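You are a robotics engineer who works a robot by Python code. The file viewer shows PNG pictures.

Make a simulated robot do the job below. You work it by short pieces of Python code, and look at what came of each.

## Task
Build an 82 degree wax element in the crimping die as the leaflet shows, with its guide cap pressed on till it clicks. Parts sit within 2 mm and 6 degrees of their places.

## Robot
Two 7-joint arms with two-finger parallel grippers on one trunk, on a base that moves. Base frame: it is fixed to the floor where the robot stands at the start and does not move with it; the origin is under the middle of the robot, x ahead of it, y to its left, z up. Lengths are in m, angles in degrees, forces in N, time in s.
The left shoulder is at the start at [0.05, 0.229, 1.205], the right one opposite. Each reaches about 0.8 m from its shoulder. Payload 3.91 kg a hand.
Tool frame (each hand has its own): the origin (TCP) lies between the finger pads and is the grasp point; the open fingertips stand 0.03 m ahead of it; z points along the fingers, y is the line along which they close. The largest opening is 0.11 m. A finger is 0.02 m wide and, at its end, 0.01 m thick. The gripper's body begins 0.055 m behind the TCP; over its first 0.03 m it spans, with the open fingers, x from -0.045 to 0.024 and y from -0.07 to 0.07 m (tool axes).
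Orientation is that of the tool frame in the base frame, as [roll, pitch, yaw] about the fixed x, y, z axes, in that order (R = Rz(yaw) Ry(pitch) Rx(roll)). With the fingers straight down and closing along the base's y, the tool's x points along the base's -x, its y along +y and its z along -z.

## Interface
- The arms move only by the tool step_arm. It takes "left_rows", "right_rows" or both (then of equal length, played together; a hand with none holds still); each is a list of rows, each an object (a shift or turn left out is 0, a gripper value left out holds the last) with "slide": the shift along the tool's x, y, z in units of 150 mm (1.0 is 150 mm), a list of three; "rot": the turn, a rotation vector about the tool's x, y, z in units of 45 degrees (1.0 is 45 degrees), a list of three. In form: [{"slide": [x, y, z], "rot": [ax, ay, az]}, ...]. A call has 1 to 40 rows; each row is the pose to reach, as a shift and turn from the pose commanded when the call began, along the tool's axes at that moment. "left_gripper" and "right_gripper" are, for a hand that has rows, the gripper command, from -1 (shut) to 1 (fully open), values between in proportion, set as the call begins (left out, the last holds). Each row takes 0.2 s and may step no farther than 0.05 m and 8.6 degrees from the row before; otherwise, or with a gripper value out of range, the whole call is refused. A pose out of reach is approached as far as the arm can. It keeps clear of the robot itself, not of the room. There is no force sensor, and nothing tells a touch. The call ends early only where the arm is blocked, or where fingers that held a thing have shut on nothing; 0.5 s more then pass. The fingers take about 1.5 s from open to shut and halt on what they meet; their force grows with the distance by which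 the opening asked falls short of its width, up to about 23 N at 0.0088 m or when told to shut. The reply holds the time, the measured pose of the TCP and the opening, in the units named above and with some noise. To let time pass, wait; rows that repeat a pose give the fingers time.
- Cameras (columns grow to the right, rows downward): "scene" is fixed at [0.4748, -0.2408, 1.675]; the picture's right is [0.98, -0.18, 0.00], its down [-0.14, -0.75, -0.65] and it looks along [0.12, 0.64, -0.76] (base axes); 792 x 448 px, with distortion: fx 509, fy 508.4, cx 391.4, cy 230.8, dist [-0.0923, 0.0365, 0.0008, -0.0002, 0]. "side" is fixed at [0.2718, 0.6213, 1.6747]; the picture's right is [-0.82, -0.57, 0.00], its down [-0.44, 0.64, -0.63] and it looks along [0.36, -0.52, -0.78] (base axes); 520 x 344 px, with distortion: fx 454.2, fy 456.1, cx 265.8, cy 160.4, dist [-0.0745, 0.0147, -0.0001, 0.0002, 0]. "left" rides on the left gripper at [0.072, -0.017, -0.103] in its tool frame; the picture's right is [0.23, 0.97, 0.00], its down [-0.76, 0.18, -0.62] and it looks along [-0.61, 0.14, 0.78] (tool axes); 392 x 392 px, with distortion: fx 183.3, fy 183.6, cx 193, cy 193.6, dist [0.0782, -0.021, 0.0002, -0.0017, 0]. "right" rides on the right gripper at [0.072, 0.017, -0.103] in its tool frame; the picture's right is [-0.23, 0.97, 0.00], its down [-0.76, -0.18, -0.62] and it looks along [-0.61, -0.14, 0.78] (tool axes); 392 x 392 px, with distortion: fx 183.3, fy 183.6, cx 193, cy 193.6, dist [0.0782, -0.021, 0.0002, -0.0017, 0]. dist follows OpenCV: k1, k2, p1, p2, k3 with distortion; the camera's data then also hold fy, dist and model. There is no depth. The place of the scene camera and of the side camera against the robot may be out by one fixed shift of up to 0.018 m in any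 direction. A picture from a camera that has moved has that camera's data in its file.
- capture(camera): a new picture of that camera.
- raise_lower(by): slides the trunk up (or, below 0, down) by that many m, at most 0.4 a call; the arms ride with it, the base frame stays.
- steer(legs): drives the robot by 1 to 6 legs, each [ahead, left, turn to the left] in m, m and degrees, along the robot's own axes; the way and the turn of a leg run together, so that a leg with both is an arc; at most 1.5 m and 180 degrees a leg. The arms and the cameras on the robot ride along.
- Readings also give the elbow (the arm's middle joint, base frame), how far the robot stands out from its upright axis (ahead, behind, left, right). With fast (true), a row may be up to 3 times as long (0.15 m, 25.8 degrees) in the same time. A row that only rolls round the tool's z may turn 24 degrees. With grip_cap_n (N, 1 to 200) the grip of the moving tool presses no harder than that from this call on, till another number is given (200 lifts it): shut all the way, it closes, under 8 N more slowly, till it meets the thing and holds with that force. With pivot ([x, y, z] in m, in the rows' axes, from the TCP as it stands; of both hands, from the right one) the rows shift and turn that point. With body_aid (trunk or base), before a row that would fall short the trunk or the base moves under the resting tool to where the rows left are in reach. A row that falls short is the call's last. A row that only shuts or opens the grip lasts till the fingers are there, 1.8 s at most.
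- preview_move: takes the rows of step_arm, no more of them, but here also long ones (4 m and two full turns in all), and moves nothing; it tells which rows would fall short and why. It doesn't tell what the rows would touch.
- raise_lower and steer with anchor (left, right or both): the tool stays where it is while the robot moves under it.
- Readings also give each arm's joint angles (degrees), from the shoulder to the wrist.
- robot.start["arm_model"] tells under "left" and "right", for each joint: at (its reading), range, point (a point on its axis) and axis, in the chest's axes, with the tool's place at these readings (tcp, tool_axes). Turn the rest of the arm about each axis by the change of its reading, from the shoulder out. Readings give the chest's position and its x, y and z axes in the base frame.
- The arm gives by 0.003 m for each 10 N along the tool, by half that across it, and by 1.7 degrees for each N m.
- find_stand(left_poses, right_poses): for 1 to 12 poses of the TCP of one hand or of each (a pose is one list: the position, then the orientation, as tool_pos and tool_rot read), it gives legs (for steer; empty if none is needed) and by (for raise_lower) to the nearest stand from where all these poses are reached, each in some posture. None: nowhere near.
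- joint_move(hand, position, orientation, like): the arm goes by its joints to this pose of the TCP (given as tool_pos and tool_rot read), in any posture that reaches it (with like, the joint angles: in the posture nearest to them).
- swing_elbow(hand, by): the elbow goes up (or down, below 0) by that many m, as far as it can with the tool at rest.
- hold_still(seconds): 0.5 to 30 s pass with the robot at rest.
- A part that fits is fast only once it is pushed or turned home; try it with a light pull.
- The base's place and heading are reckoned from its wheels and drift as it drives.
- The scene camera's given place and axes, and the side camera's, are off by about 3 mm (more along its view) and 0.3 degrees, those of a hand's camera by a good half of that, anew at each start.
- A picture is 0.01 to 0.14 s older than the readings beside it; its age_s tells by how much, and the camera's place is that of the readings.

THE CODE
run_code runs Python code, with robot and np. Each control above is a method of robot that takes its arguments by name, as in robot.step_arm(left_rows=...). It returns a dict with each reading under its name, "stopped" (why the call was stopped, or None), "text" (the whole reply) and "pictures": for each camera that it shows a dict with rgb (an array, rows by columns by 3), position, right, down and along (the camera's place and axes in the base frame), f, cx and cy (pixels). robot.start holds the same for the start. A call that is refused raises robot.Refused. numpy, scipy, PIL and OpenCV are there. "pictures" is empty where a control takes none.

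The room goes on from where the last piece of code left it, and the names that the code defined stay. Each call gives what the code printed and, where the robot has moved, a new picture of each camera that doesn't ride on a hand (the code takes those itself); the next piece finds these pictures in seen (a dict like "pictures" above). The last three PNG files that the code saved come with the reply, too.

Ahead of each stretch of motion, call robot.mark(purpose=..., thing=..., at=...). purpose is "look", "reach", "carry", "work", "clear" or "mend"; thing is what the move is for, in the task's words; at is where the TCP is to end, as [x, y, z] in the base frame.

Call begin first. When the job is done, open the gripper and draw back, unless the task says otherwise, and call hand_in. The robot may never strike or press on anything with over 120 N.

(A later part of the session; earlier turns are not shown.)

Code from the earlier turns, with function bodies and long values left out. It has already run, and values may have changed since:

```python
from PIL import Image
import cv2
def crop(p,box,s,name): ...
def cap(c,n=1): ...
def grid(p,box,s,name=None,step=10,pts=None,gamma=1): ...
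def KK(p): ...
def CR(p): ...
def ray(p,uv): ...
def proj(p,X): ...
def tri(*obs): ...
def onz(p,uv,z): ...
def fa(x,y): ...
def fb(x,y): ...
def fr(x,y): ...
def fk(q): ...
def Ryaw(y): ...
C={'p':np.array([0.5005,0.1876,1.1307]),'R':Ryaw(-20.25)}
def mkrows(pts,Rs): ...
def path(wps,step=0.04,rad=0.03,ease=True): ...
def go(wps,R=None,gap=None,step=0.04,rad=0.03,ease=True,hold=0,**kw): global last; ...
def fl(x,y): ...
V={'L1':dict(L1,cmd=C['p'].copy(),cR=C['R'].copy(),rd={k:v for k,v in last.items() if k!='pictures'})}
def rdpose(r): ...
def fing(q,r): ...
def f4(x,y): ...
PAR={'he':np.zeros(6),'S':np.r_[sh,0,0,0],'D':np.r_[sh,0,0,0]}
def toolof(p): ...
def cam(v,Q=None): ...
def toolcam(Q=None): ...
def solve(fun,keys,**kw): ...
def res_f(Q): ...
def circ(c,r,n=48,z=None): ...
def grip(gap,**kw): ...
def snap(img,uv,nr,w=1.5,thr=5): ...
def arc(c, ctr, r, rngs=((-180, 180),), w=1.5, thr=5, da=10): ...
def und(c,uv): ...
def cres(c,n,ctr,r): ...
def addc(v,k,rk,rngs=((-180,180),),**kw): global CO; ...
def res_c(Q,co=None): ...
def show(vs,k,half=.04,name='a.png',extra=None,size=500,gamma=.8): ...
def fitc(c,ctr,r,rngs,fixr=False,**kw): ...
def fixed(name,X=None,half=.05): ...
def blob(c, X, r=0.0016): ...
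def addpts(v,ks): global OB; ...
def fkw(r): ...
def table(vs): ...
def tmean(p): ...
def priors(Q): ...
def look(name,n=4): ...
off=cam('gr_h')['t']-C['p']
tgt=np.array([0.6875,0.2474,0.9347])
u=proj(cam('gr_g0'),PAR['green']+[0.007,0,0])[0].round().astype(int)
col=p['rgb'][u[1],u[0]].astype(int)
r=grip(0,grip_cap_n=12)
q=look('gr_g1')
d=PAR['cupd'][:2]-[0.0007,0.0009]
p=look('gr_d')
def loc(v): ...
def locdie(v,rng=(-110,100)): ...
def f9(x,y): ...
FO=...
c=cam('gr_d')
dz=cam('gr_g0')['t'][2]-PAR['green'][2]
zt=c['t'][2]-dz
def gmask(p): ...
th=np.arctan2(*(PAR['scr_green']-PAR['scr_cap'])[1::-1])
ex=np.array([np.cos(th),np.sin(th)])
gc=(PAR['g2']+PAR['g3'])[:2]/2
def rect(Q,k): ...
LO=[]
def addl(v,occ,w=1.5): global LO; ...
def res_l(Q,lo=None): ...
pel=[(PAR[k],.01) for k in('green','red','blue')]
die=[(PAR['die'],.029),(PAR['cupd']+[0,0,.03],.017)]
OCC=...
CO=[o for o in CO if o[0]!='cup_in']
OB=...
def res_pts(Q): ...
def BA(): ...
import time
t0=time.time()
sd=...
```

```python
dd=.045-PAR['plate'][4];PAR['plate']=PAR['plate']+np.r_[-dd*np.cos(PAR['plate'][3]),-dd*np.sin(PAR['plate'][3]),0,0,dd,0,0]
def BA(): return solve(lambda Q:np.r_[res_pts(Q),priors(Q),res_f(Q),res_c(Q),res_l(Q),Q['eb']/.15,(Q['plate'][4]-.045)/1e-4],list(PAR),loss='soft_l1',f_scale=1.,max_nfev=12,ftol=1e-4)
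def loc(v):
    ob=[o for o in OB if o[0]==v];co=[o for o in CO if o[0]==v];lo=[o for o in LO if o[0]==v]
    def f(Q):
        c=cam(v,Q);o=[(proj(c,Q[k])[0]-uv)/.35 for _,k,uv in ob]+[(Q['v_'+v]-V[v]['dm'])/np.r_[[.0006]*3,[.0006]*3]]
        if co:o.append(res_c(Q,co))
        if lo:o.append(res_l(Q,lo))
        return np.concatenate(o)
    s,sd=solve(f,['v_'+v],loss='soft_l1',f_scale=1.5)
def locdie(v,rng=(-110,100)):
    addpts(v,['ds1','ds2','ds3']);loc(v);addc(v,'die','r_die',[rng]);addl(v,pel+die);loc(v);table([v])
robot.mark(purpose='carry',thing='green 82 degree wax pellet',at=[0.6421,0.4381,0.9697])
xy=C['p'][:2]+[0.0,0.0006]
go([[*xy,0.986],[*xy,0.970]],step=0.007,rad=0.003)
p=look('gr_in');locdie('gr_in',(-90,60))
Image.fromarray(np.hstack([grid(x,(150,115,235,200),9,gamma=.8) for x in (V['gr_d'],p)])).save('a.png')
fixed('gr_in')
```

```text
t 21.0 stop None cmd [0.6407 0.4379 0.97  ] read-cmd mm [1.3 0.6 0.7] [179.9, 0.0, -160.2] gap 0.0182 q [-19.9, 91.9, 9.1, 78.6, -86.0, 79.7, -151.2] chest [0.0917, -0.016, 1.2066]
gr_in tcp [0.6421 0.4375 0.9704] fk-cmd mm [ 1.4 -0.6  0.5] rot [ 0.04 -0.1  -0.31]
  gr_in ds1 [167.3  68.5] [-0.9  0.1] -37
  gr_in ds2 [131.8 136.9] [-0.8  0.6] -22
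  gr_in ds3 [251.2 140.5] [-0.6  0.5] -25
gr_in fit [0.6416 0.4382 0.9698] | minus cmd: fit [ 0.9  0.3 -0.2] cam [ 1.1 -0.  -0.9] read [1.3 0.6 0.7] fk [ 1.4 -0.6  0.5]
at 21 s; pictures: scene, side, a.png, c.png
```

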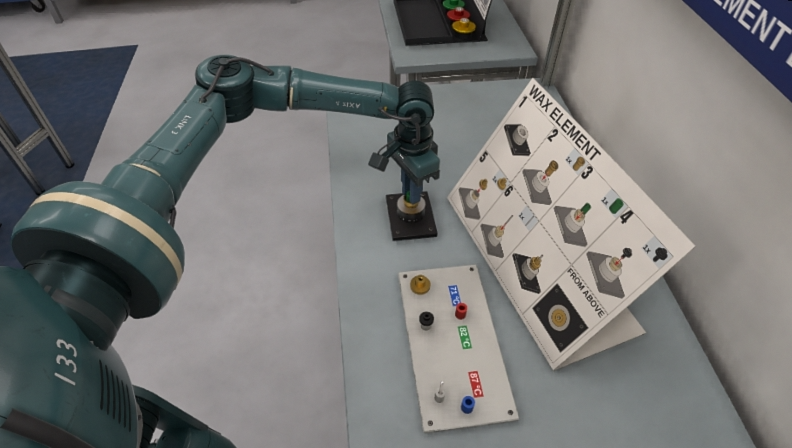

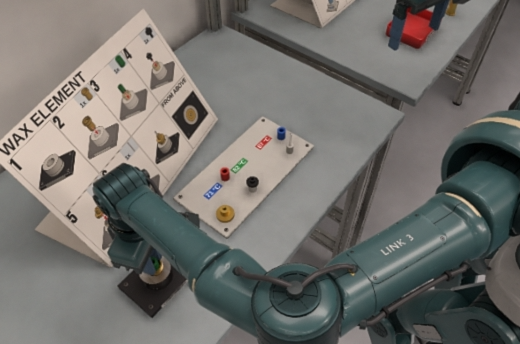

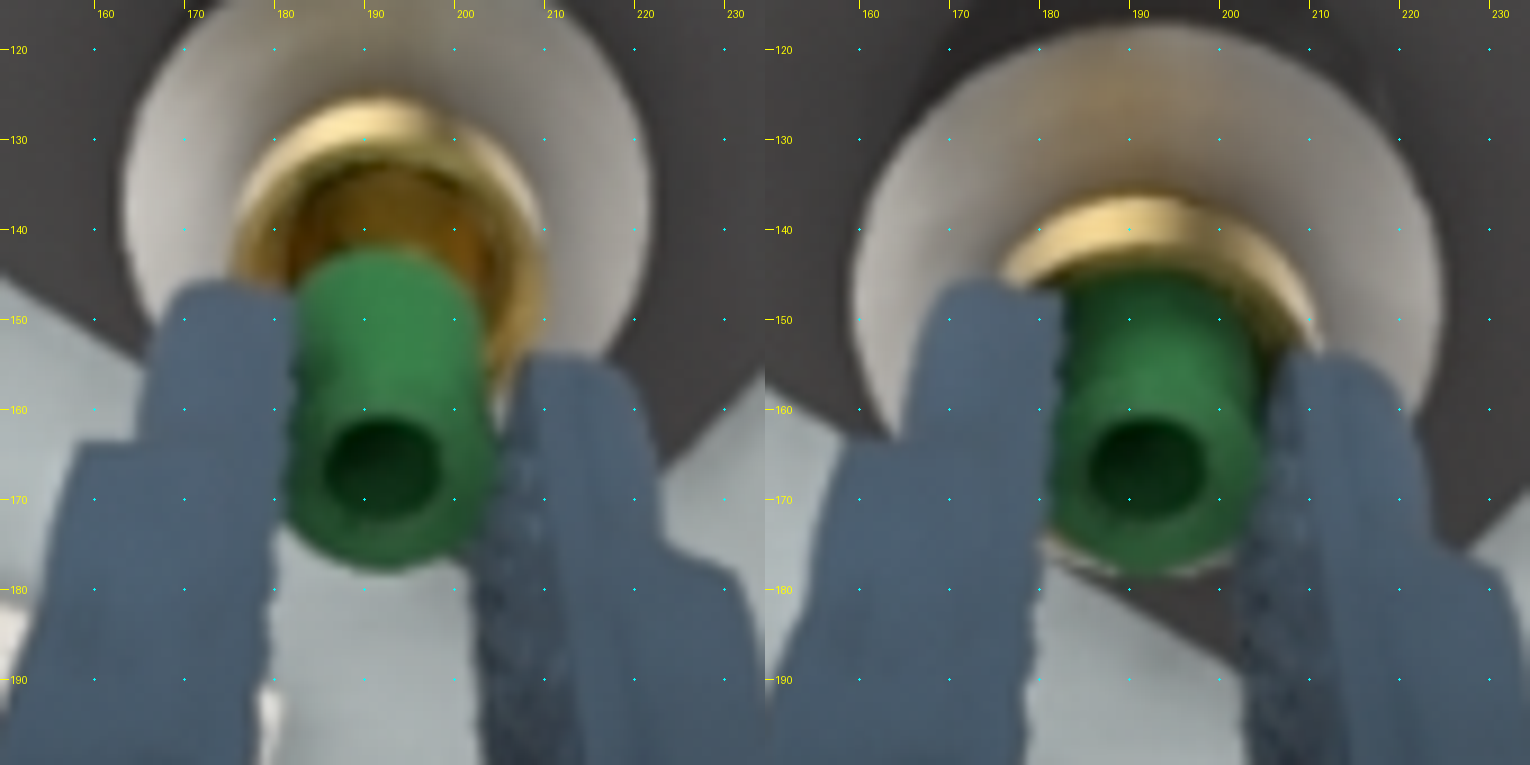

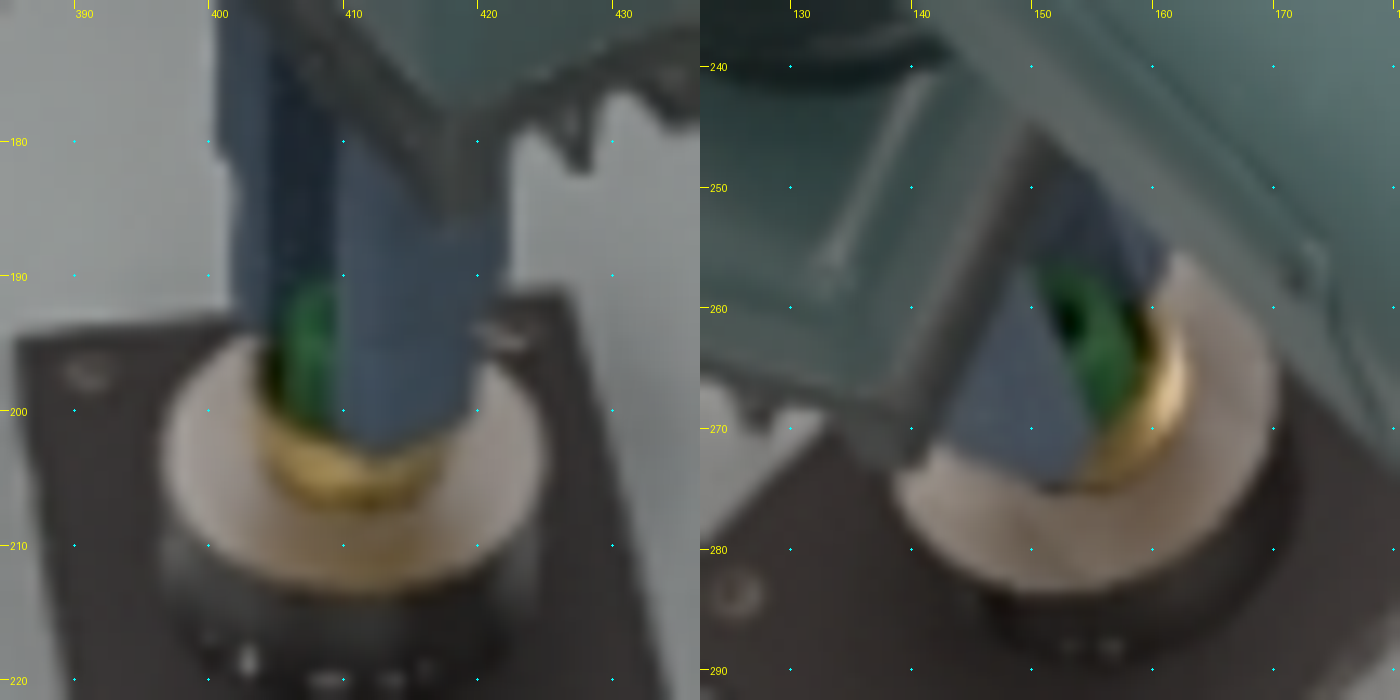

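```python
robot.mark(purpose='clear',thing='green 82 degree wax pellet',at=[0.6416,0.4382,0.97])
grip(0.034)
p=look('gr_rel');locdie('gr_rel',(-90,60))
grid(p,(150,115,235,200),9,'a.png',gamma=.7)
show(['S0','D0','L1','cup_h','cup_h2','cup_g0'],PAR['boot']-[0,0,.008],.03,'b.png',extra=PAR['boot'][None],gamma=.5)
fixed('gr_rel')
```

```text
t 21.6 stop None cmd [0.6407 0.4379 0.97  ] read-cmd mm [1.2 0.4 0.7] [179.9, 0.0, -160.2] gap 0.0341 q [-19.9, 92.0, 9.0, 78.6, -86.0, 79.7, -151.2] chest [0.0916, -0.016, 1.2066]
gr_rel tcp [0.6419 0.4377 0.9705] fk-cmd mm [ 1.2 -0.3  0.6] rot [ 0.04 -0.1  -0.31]
  gr_rel ds1 [167.6  69.1] [-0.3  0.6] -35
  gr_rel ds2 [131.9 136.9] [-0.5  0.6] -24
  gr_rel ds3 [251.4 140.7] [-0.2  0.7] -25
gr_rel fit [0.6415 0.4379 0.9698] | minus cmd: fit [ 0.8  0.  -0.2] cam [ 1.1 -0.2 -0.9] read [1.2 0.4 0.7] fk [ 1.2 -0.3  0.6]
at 22 s; pictures: scene, side, a.png, b.png, c.png
```

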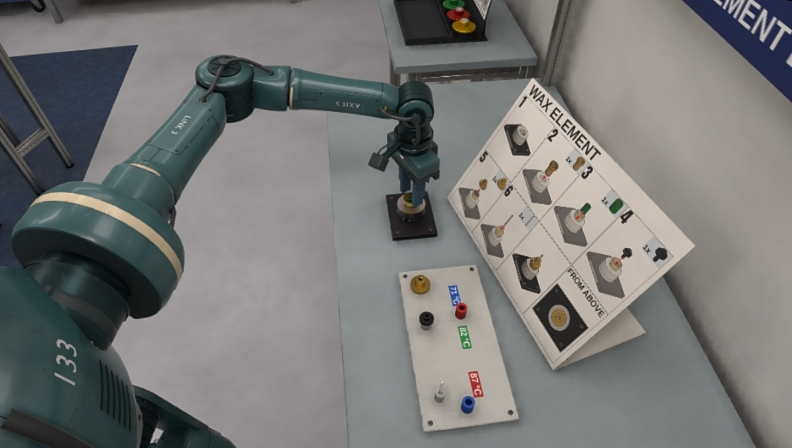

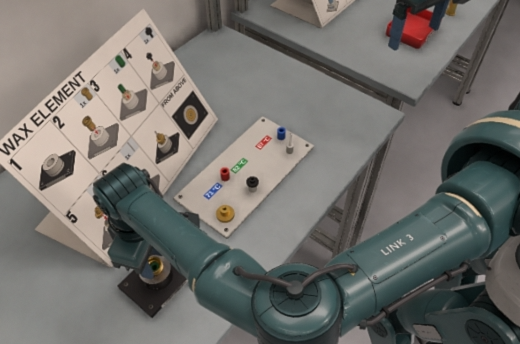

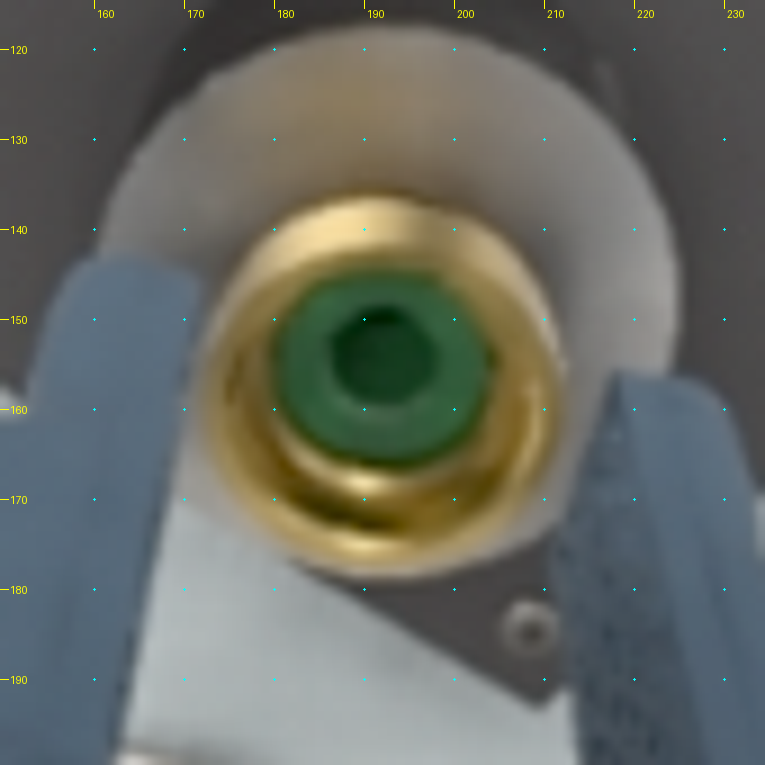

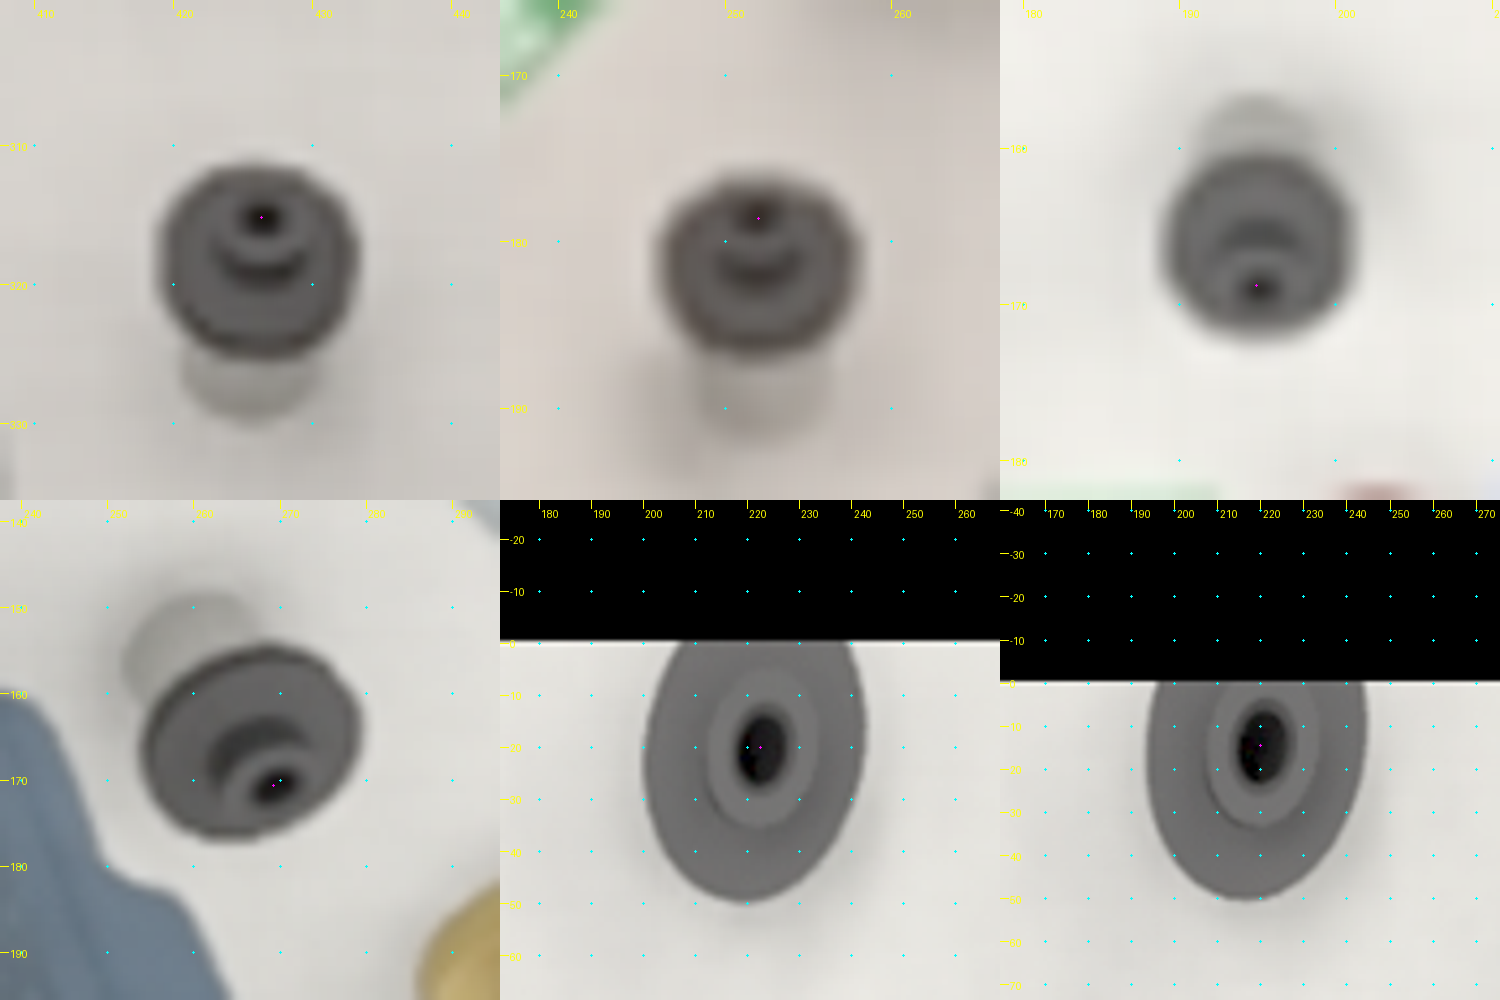

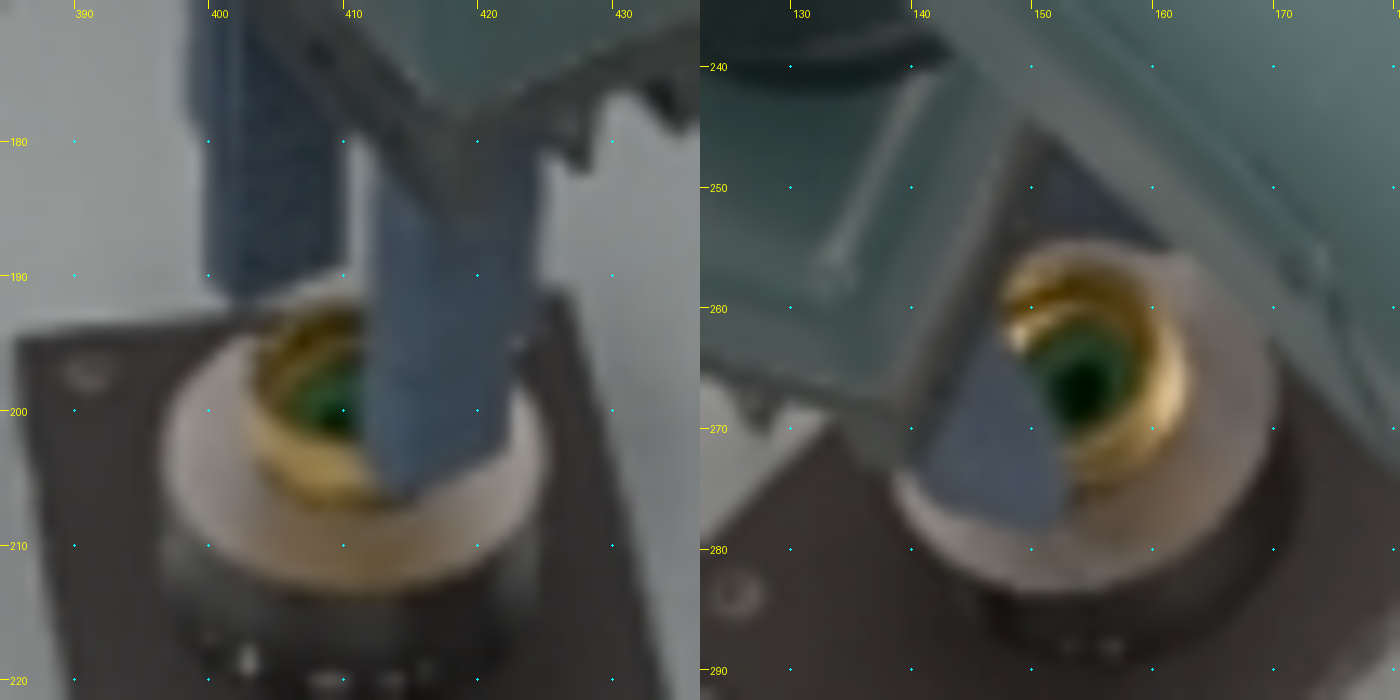

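```python
c=cam('gr_rel')
for z in(.930,.932,.934): fitc(c,np.r_[PAR['cupd'][:2],z],PAR['r_pelh'][0],[(-90,90)],fixr=True,thr=3)
b=PAR['boot'][:2]-[0.001,-0.001]
robot.mark(purpose='reach',thing='rubber boot',at=[*PAR['boot'][:2],0.946])
go([[*C['p'][:2],1.005],[*b,1.0],[*b,0.963]],step=0.04,rad=0.025,gap=0.028)
p=look('bo_h');v='bo_h'
pel=[(PAR[k],.01) for k in('red','blue')]
addpts(v,['scr_cap','scr_green','scr_blue']);addl(v,pel+die+[(PAR['boot'],.013),(PAR['cap'],.018)],2);loc(v);table([v])
grid(p,(0,0,392,260),4,'a.png',step=20,pts=np.vstack([o[4] for o in LO if o[0]==v]))
grid(p,(160,115,225,180),14,'b.png',gamma=.5)
fixed('gr_done')
```

```text
circle [641.94 438.13   5.09] z 0.93 n 19 rms 0.19
  circle [641.18 437.63   5.09] z 0.932 n 19 rms 0.2
  circle [640.41 437.14   5.09] z 0.934 n 19 rms 0.23
t 24.2 stop None cmd [0.6136 0.1798 0.963 ] read-cmd mm [ 2.2 -0.4  0.8] [179.8, 0.0, -160.2] gap 0.0287 q [-48.3, 123.9, 23.9, 105.7, -74.0, 57.2, -108.2] chest [0.0917, -0.016, 1.206]
bo_h tcp [0.615  0.1792 0.9635] fk-cmd mm [ 1.4 -0.8  0.8] rot [ 0.06  0.08 -0.15]
  bo_h scr_cap [281.6 179.8] [1.4 1.1] -38
bo_h fit [0.6149 0.1789 0.9629] | minus cmd: fit [ 1.3 -0.8 -0.1] cam [ 0.6  0.5 -1.5] read [ 2.2 -0.4  0.8] fk [ 1.4 -0.8  0.8]
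at 24 s; pictures: scene, side, a.png, b.png, c.png
```

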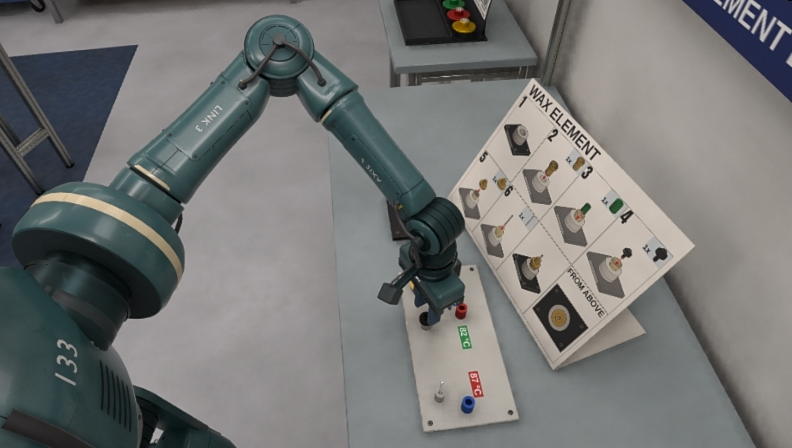

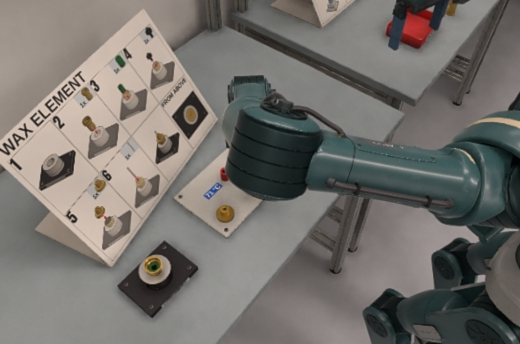

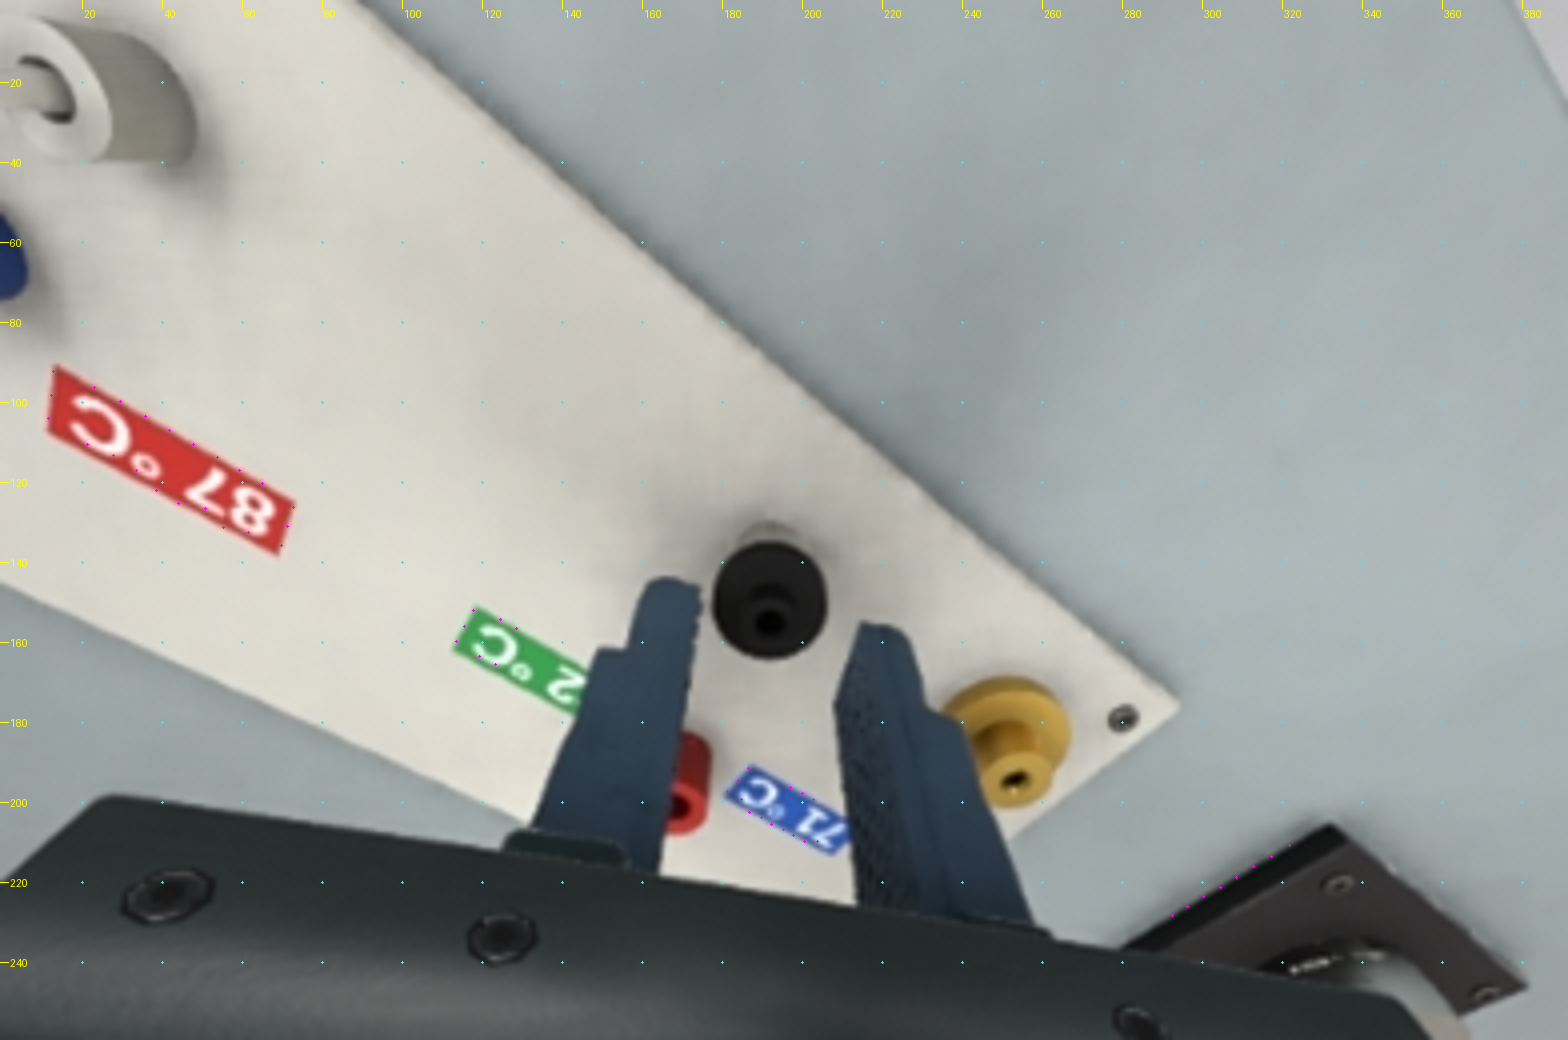

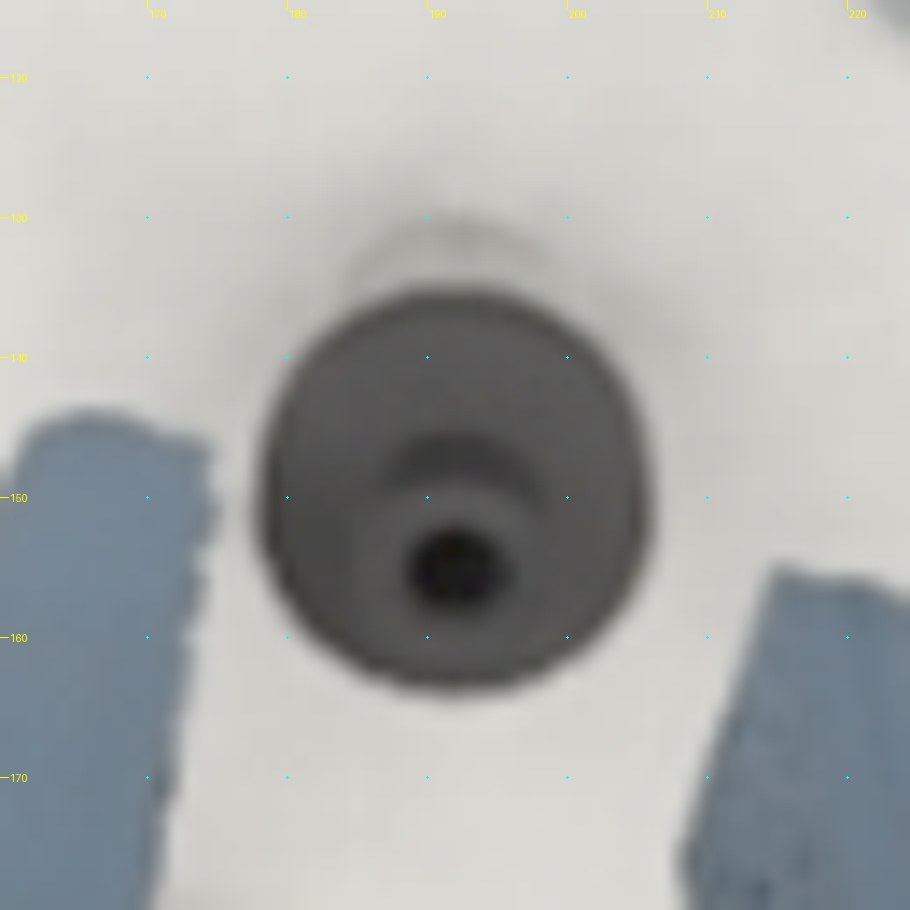

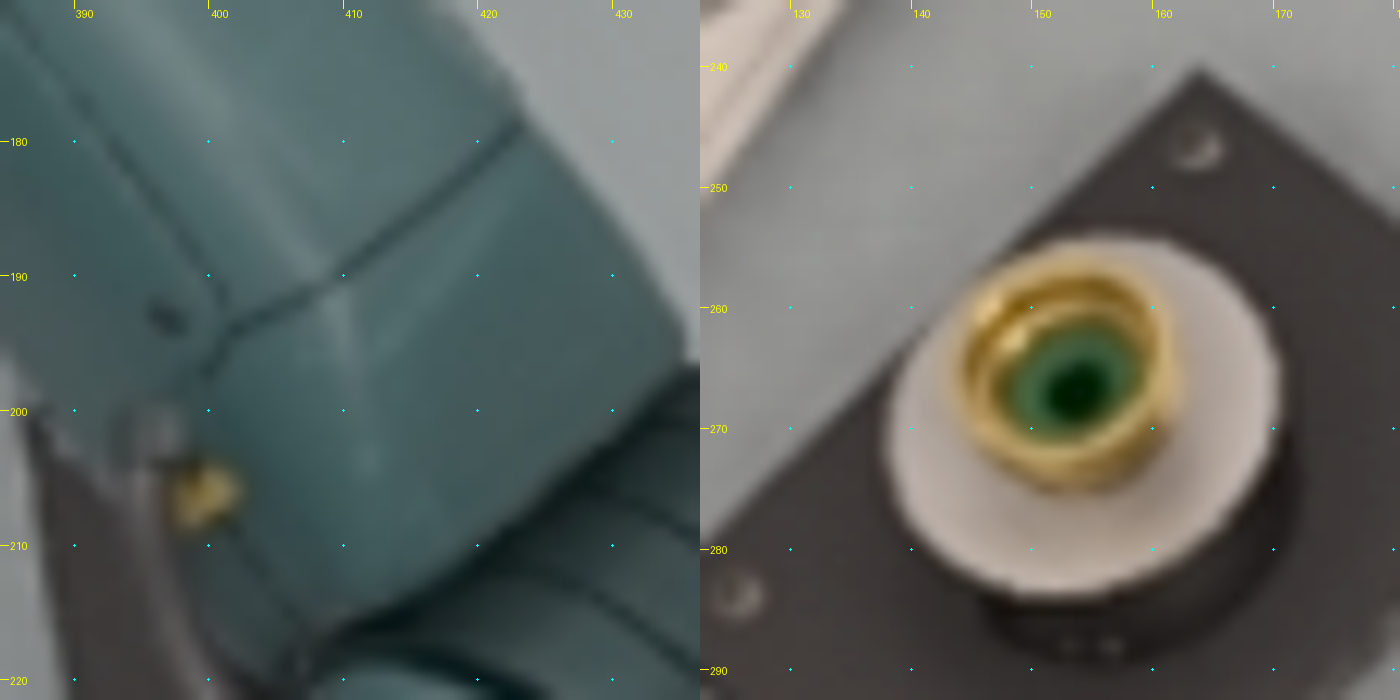

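```python
PAR['b_h']=np.array([.003]);PAR['b_k']=np.array([.006]);PAR['b_kb']=np.array([.006,-.006]);PAR['b_ft']=np.array([.0125,-.006]);PAR['b_fb']=np.array([.0125,-.009])
PAR['c_h']=np.array([.003]);PAR['c_k']=np.array([.009]);PAR['c_kb']=np.array([.009,-.014]);PAR['c_ft']=np.array([.018,-.014]);PAR['c_fb']=np.array([.018,-.018])
OB=[o for o in OB if not(o[1] in('boot','cap') and o[0] not in('S0','D0','L1'))]
def ties(Q): return np.array([Q['b_k'][0]-Q['b_kb'][0],Q['b_kb'][1]-Q['b_ft'][1],Q['b_ft'][0]-Q['b_fb'][0],Q['c_k'][0]-Q['c_kb'][0],Q['c_kb'][1]-Q['c_ft'][1],Q['c_ft'][0]-Q['c_fb'][0],Q['plate'][4]-.045])/1e-4
def BA(): return solve(lambda Q:np.r_[res_pts(Q),priors(Q),res_f(Q),res_c(Q),res_l(Q),Q['eb']/.15,ties(Q)],[k for k in PAR if not k.startswith('v_') or any(o[0]==k[2:] for o in OB+CO+LO)],loss='soft_l1',f_scale=1.,max_nfev=12,ftol=1e-4)
for it in range(2):
    for v in['bo_h','cup_h']:
        addc(v,'boot','b_h',[(-90,90)],da=30,thr=2);addc(v,'boot','b_k',[(-45,45)],da=15,thr=1.5,w=1.2);addc(v,'boot','b_kb',[(-45,45)],da=15,thr=1.5,w=1.2)
        addc(v,'boot','b_ft',[(100,260)],da=20);addc(v,'boot','b_fb',[(-80,80)],da=20)
    for v in['cup_h2','cup_g0']: addc(v,'boot','b_ft',da=20);addc(v,'boot','b_h',da=30,thr=2)
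    for v in['gr_h','gr_g0','cup_h2','cup_h','bo_h']:
        addc(v,'cap','c_h',[(-90,90)],da=30);addc(v,'cap','c_k',[(-60,60)],da=20,thr=3);addc(v,'cap','c_kb',[(-60,60)],da=20,thr=3)
        addc(v,'cap','c_fb',[(-70,40)],da=20,w=2)
        if v not in('bo_h','cup_h'): addc(v,'cap','c_ft',[(100,130),(230,260)] if v=='cup_h2' else [(100,260)],da=15,w=2)
        else: addc(v,'cap','c_k',[(130,230)],da=20)
    s,sd=BA()
for k in ['lab','he','die','cupd','boot','b_h','b_k','b_kb','b_ft','b_fb','cap','c_h','c_k','c_kb','c_ft','c_fb']: print(k,PAR[k],sd[k])
table(['bo_h','gr_d','gr_in'])
show(['bo_h','cup_h','cup_h2'],PAR['boot']-[0,0,.005],.022,'a.png',gamma=.5)
show(['gr_h','gr_g0','cup_h2','cup_h','bo_h','S0'],PAR['cap']-[0,0,.01],.028,'b.png')
```

```text
lab [ 0.675   0.1453  0.8917 -0.0602  0.0078  0.0219  0.0851] [0.0004 0.0003 0.0007 0.0011 0.0001 0.0001 0.0002]
he [-0.003   0.0009  0.     -0.0044  0.0009 -0.0022] [0.0004 0.0003 0.0005 0.0011 0.0012 0.001 ]
die [0.6423 0.4383 0.9246] [0.0005 0.0004 0.0007]
cupd [0.6419 0.4379 0.9418] [0.0005 0.0004 0.0007]
boot [0.6148 0.179  0.9258] [0.0004 0.0003 0.0007]
b_h [0.0028] [0.]
b_k [0.0056] [0.0001]
b_kb [ 0.0056 -0.0072] [0.0001 0.0003]
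b_ft [ 0.0127 -0.0072] [0.0001 0.0003]
b_fb [ 0.0126 -0.0118] [0.0001 0.0005]
cap [0.6228 0.2618 0.9146] [0.0004 0.0004 0.0006]
c_h [0.0037] [0.0001]
c_k [0.0095] [0.0001]
c_kb [ 0.0094 -0.015 ] [0.0001 0.0002]
c_ft [ 0.0185 -0.015 ] [0.0001 0.0003]
c_fb [ 0.0185 -0.0151] [0.0001 0.0004]
bo_h fit [0.6148 0.179  0.963 ] | minus cmd: fit [ 1.3 -0.8  0. ] cam [ 0.6  0.5 -1.5] read [ 2.2 -0.4  0.8] fk [ 1.4 -0.8  0.8]
gr_d fit [0.6423 0.4374 0.9941] | minus cmd: fit [1.6 0.1 0.1] cam [ 0.3  0.6 -0.7] read [ 1.7 -1.1 -0.8] fk [ 1.4 -0.1  0.4]
gr_in fit [0.6418 0.438  0.9701] | minus cmd: fit [1.1 0.1 0.1] cam [ 1.1 -0.  -0.9] read [1.3 0.6 0.7] fk [ 1.4 -0.6  0.5]
at 24 s; pictures: a.png, b.png
```

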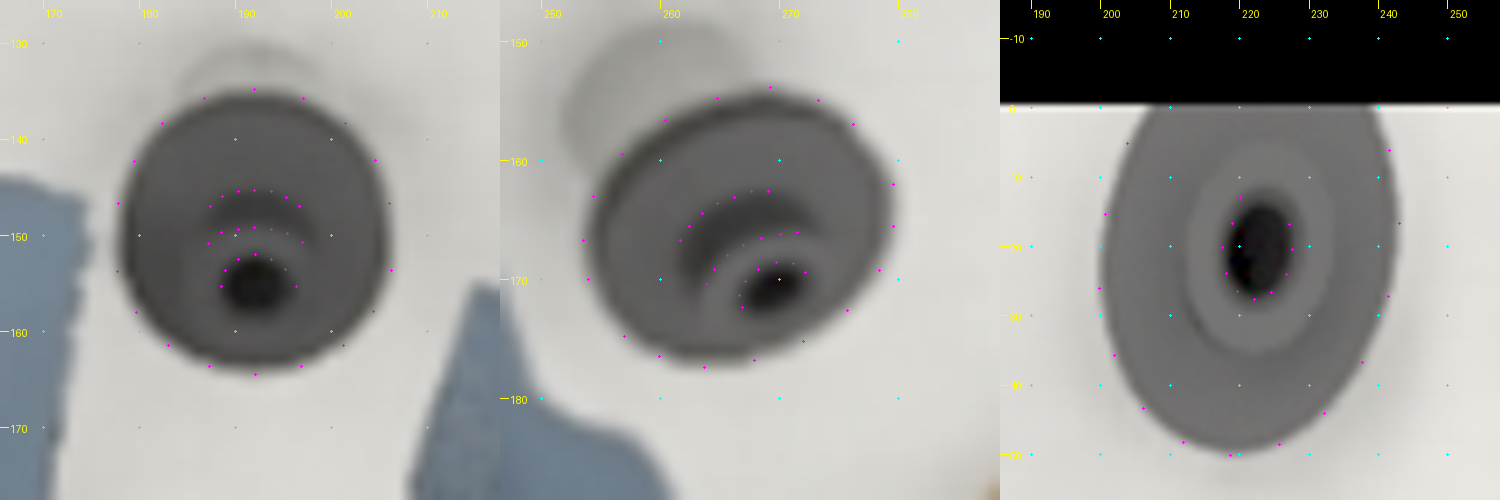

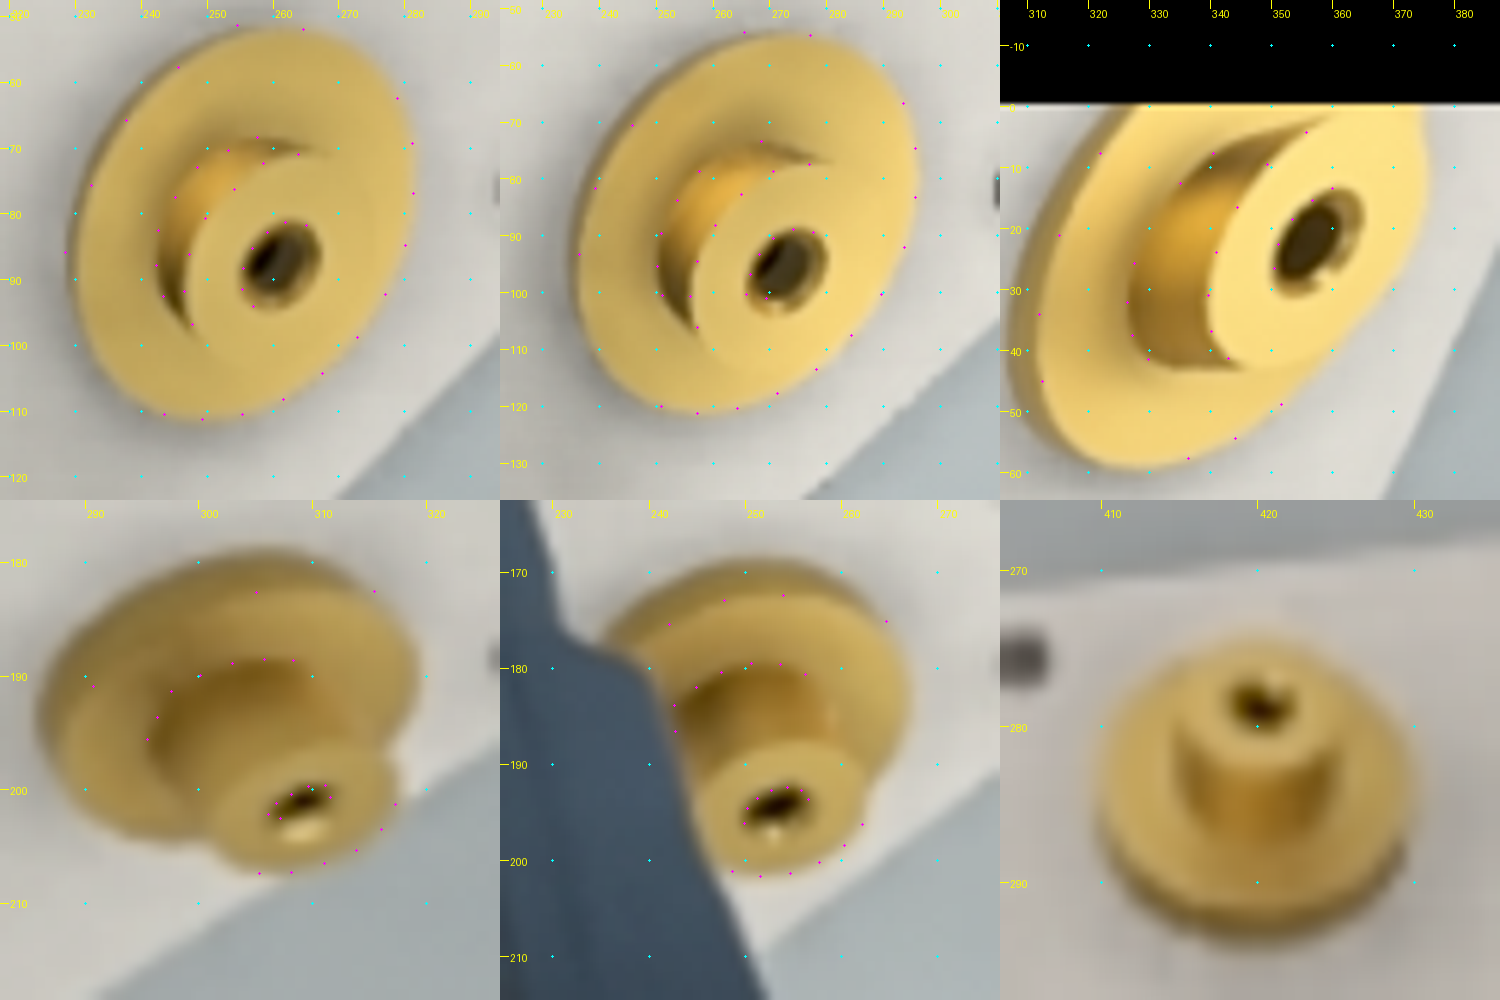

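```python
CO=[o for o in CO if o[2]!='c_fb'];PAR['c_fb']=np.array([.0185,-.0229])
for v in['gr_h','gr_g0','cup_h2','cup_h','bo_h']: addc(v,'cap','c_fb',[(-70,30)],da=20,w=1)
off=cam('bo_h')['t']-C['p']
tgt=np.array([0.6150,0.1791,0.9459])
robot.mark(purpose='reach',thing='rubber boot',at=tgt.tolist())
go([tgt-off],gap=0.022,step=0.013)
p=look('bo_g0');v='bo_g0'
addl(v,pel+die+[(PAR['boot'],.013),(PAR['cap'],.018)],2);loc(v);table([v])
u=proj(cam(v),PAR['boot'])[0].round().astype(int);assert p['rgb'][u[1],u[0]].max()<40
r=grip(0,grip_cap_n=12)
q=look('bo_g1')
Image.fromarray(np.hstack([grid(x,(160,125,225,190),11,gamma=.55) for x in (p,q)])).save('a.png')
assert 0.007<r['left_finger_gap']<0.014
d=PAR['cupd'][:2]-[0.0011,0.0001]
robot.mark(purpose='carry',thing='rubber boot',at=[*PAR['cupd'][:2],0.97])
go([[*C['p'][:2],1.025],[*d,1.03],[*d,1.004]],step=0.036,rad=0.03)
p=look('bo_d');locdie('bo_d')
grid(p,(150,100,240,190),10,'b.png',gamma=.55)
fixed('bo_d',PAR['die']+[0,0,.03])
```

```text
t 24.9 stop None cmd [0.6137 0.1799 0.9459] read-cmd mm [ 0.3  0.6 -0.7] [179.8, 0.0, -160.2] gap 0.0221 q [-51.0, 124.3, 23.6, 105.1, -75.0, 54.8, -107.8] chest [0.0917, -0.016, 1.206]
bo_g0 tcp [0.6143 0.1808 0.9461] fk-cmd mm [0.6 1.  0.4] rot [ 0.08  0.01 -0.1 ]
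bo_g0 fit [0.6143 0.1803 0.946 ] | minus cmd: fit [0.6 0.4 0.2] cam [0.7 0.2 0.2] read [ 0.3  0.6 -0.7] fk [0.6 1.  0.4]
t 25.9 stop None cmd [0.6137 0.1799 0.9459] read-cmd mm [ 1.3 -1.3 -0.1] [179.8, 0.0, -160.1] gap 0.0107 q [-51.0, 124.5, 23.7, 105.1, -75.0, 54.7, -107.7] chest [0.0916, -0.016, 1.206]
bo_g1 tcp [0.6148 0.1796 0.9467] fk-cmd mm [ 1.2 -0.3  1.2] rot [ 0.16  0.04 -0.16]
t 29.0 stop None cmd [0.6408 0.4378 1.004 ] read-cmd mm [2.2 0.3 0.5] [179.8, 0.0, -160.2] gap 0.011 q [-11.6, 88.4, 11.6, 79.3, -91.7, 89.7, -150.9] chest [0.0916, -0.016, 1.206]
bo_d tcp [0.6418 0.438  1.005 ] fk-cmd mm [0.9 0.3 1.4] rot [ 0.06  0.07 -0.17]
  bo_d ds1 [170.4  64.6] [-0.6  0.1] -31
  bo_d ds2 [138.7 124.7] [-0.6  0.2] -18
  bo_d ds3 [243.2 128.2] [-0.1  0. ] -19
bo_d fit [0.6416 0.4384 1.0047] | minus cmd: fit [0.8 0.6 0.7] cam [ 0.   0.1 -0.7] read [2.2 0.3 0.5] fk [0.9 0.3 1.4]
at 29 s; pictures: scene, side, a.png, b.png, c.png
```

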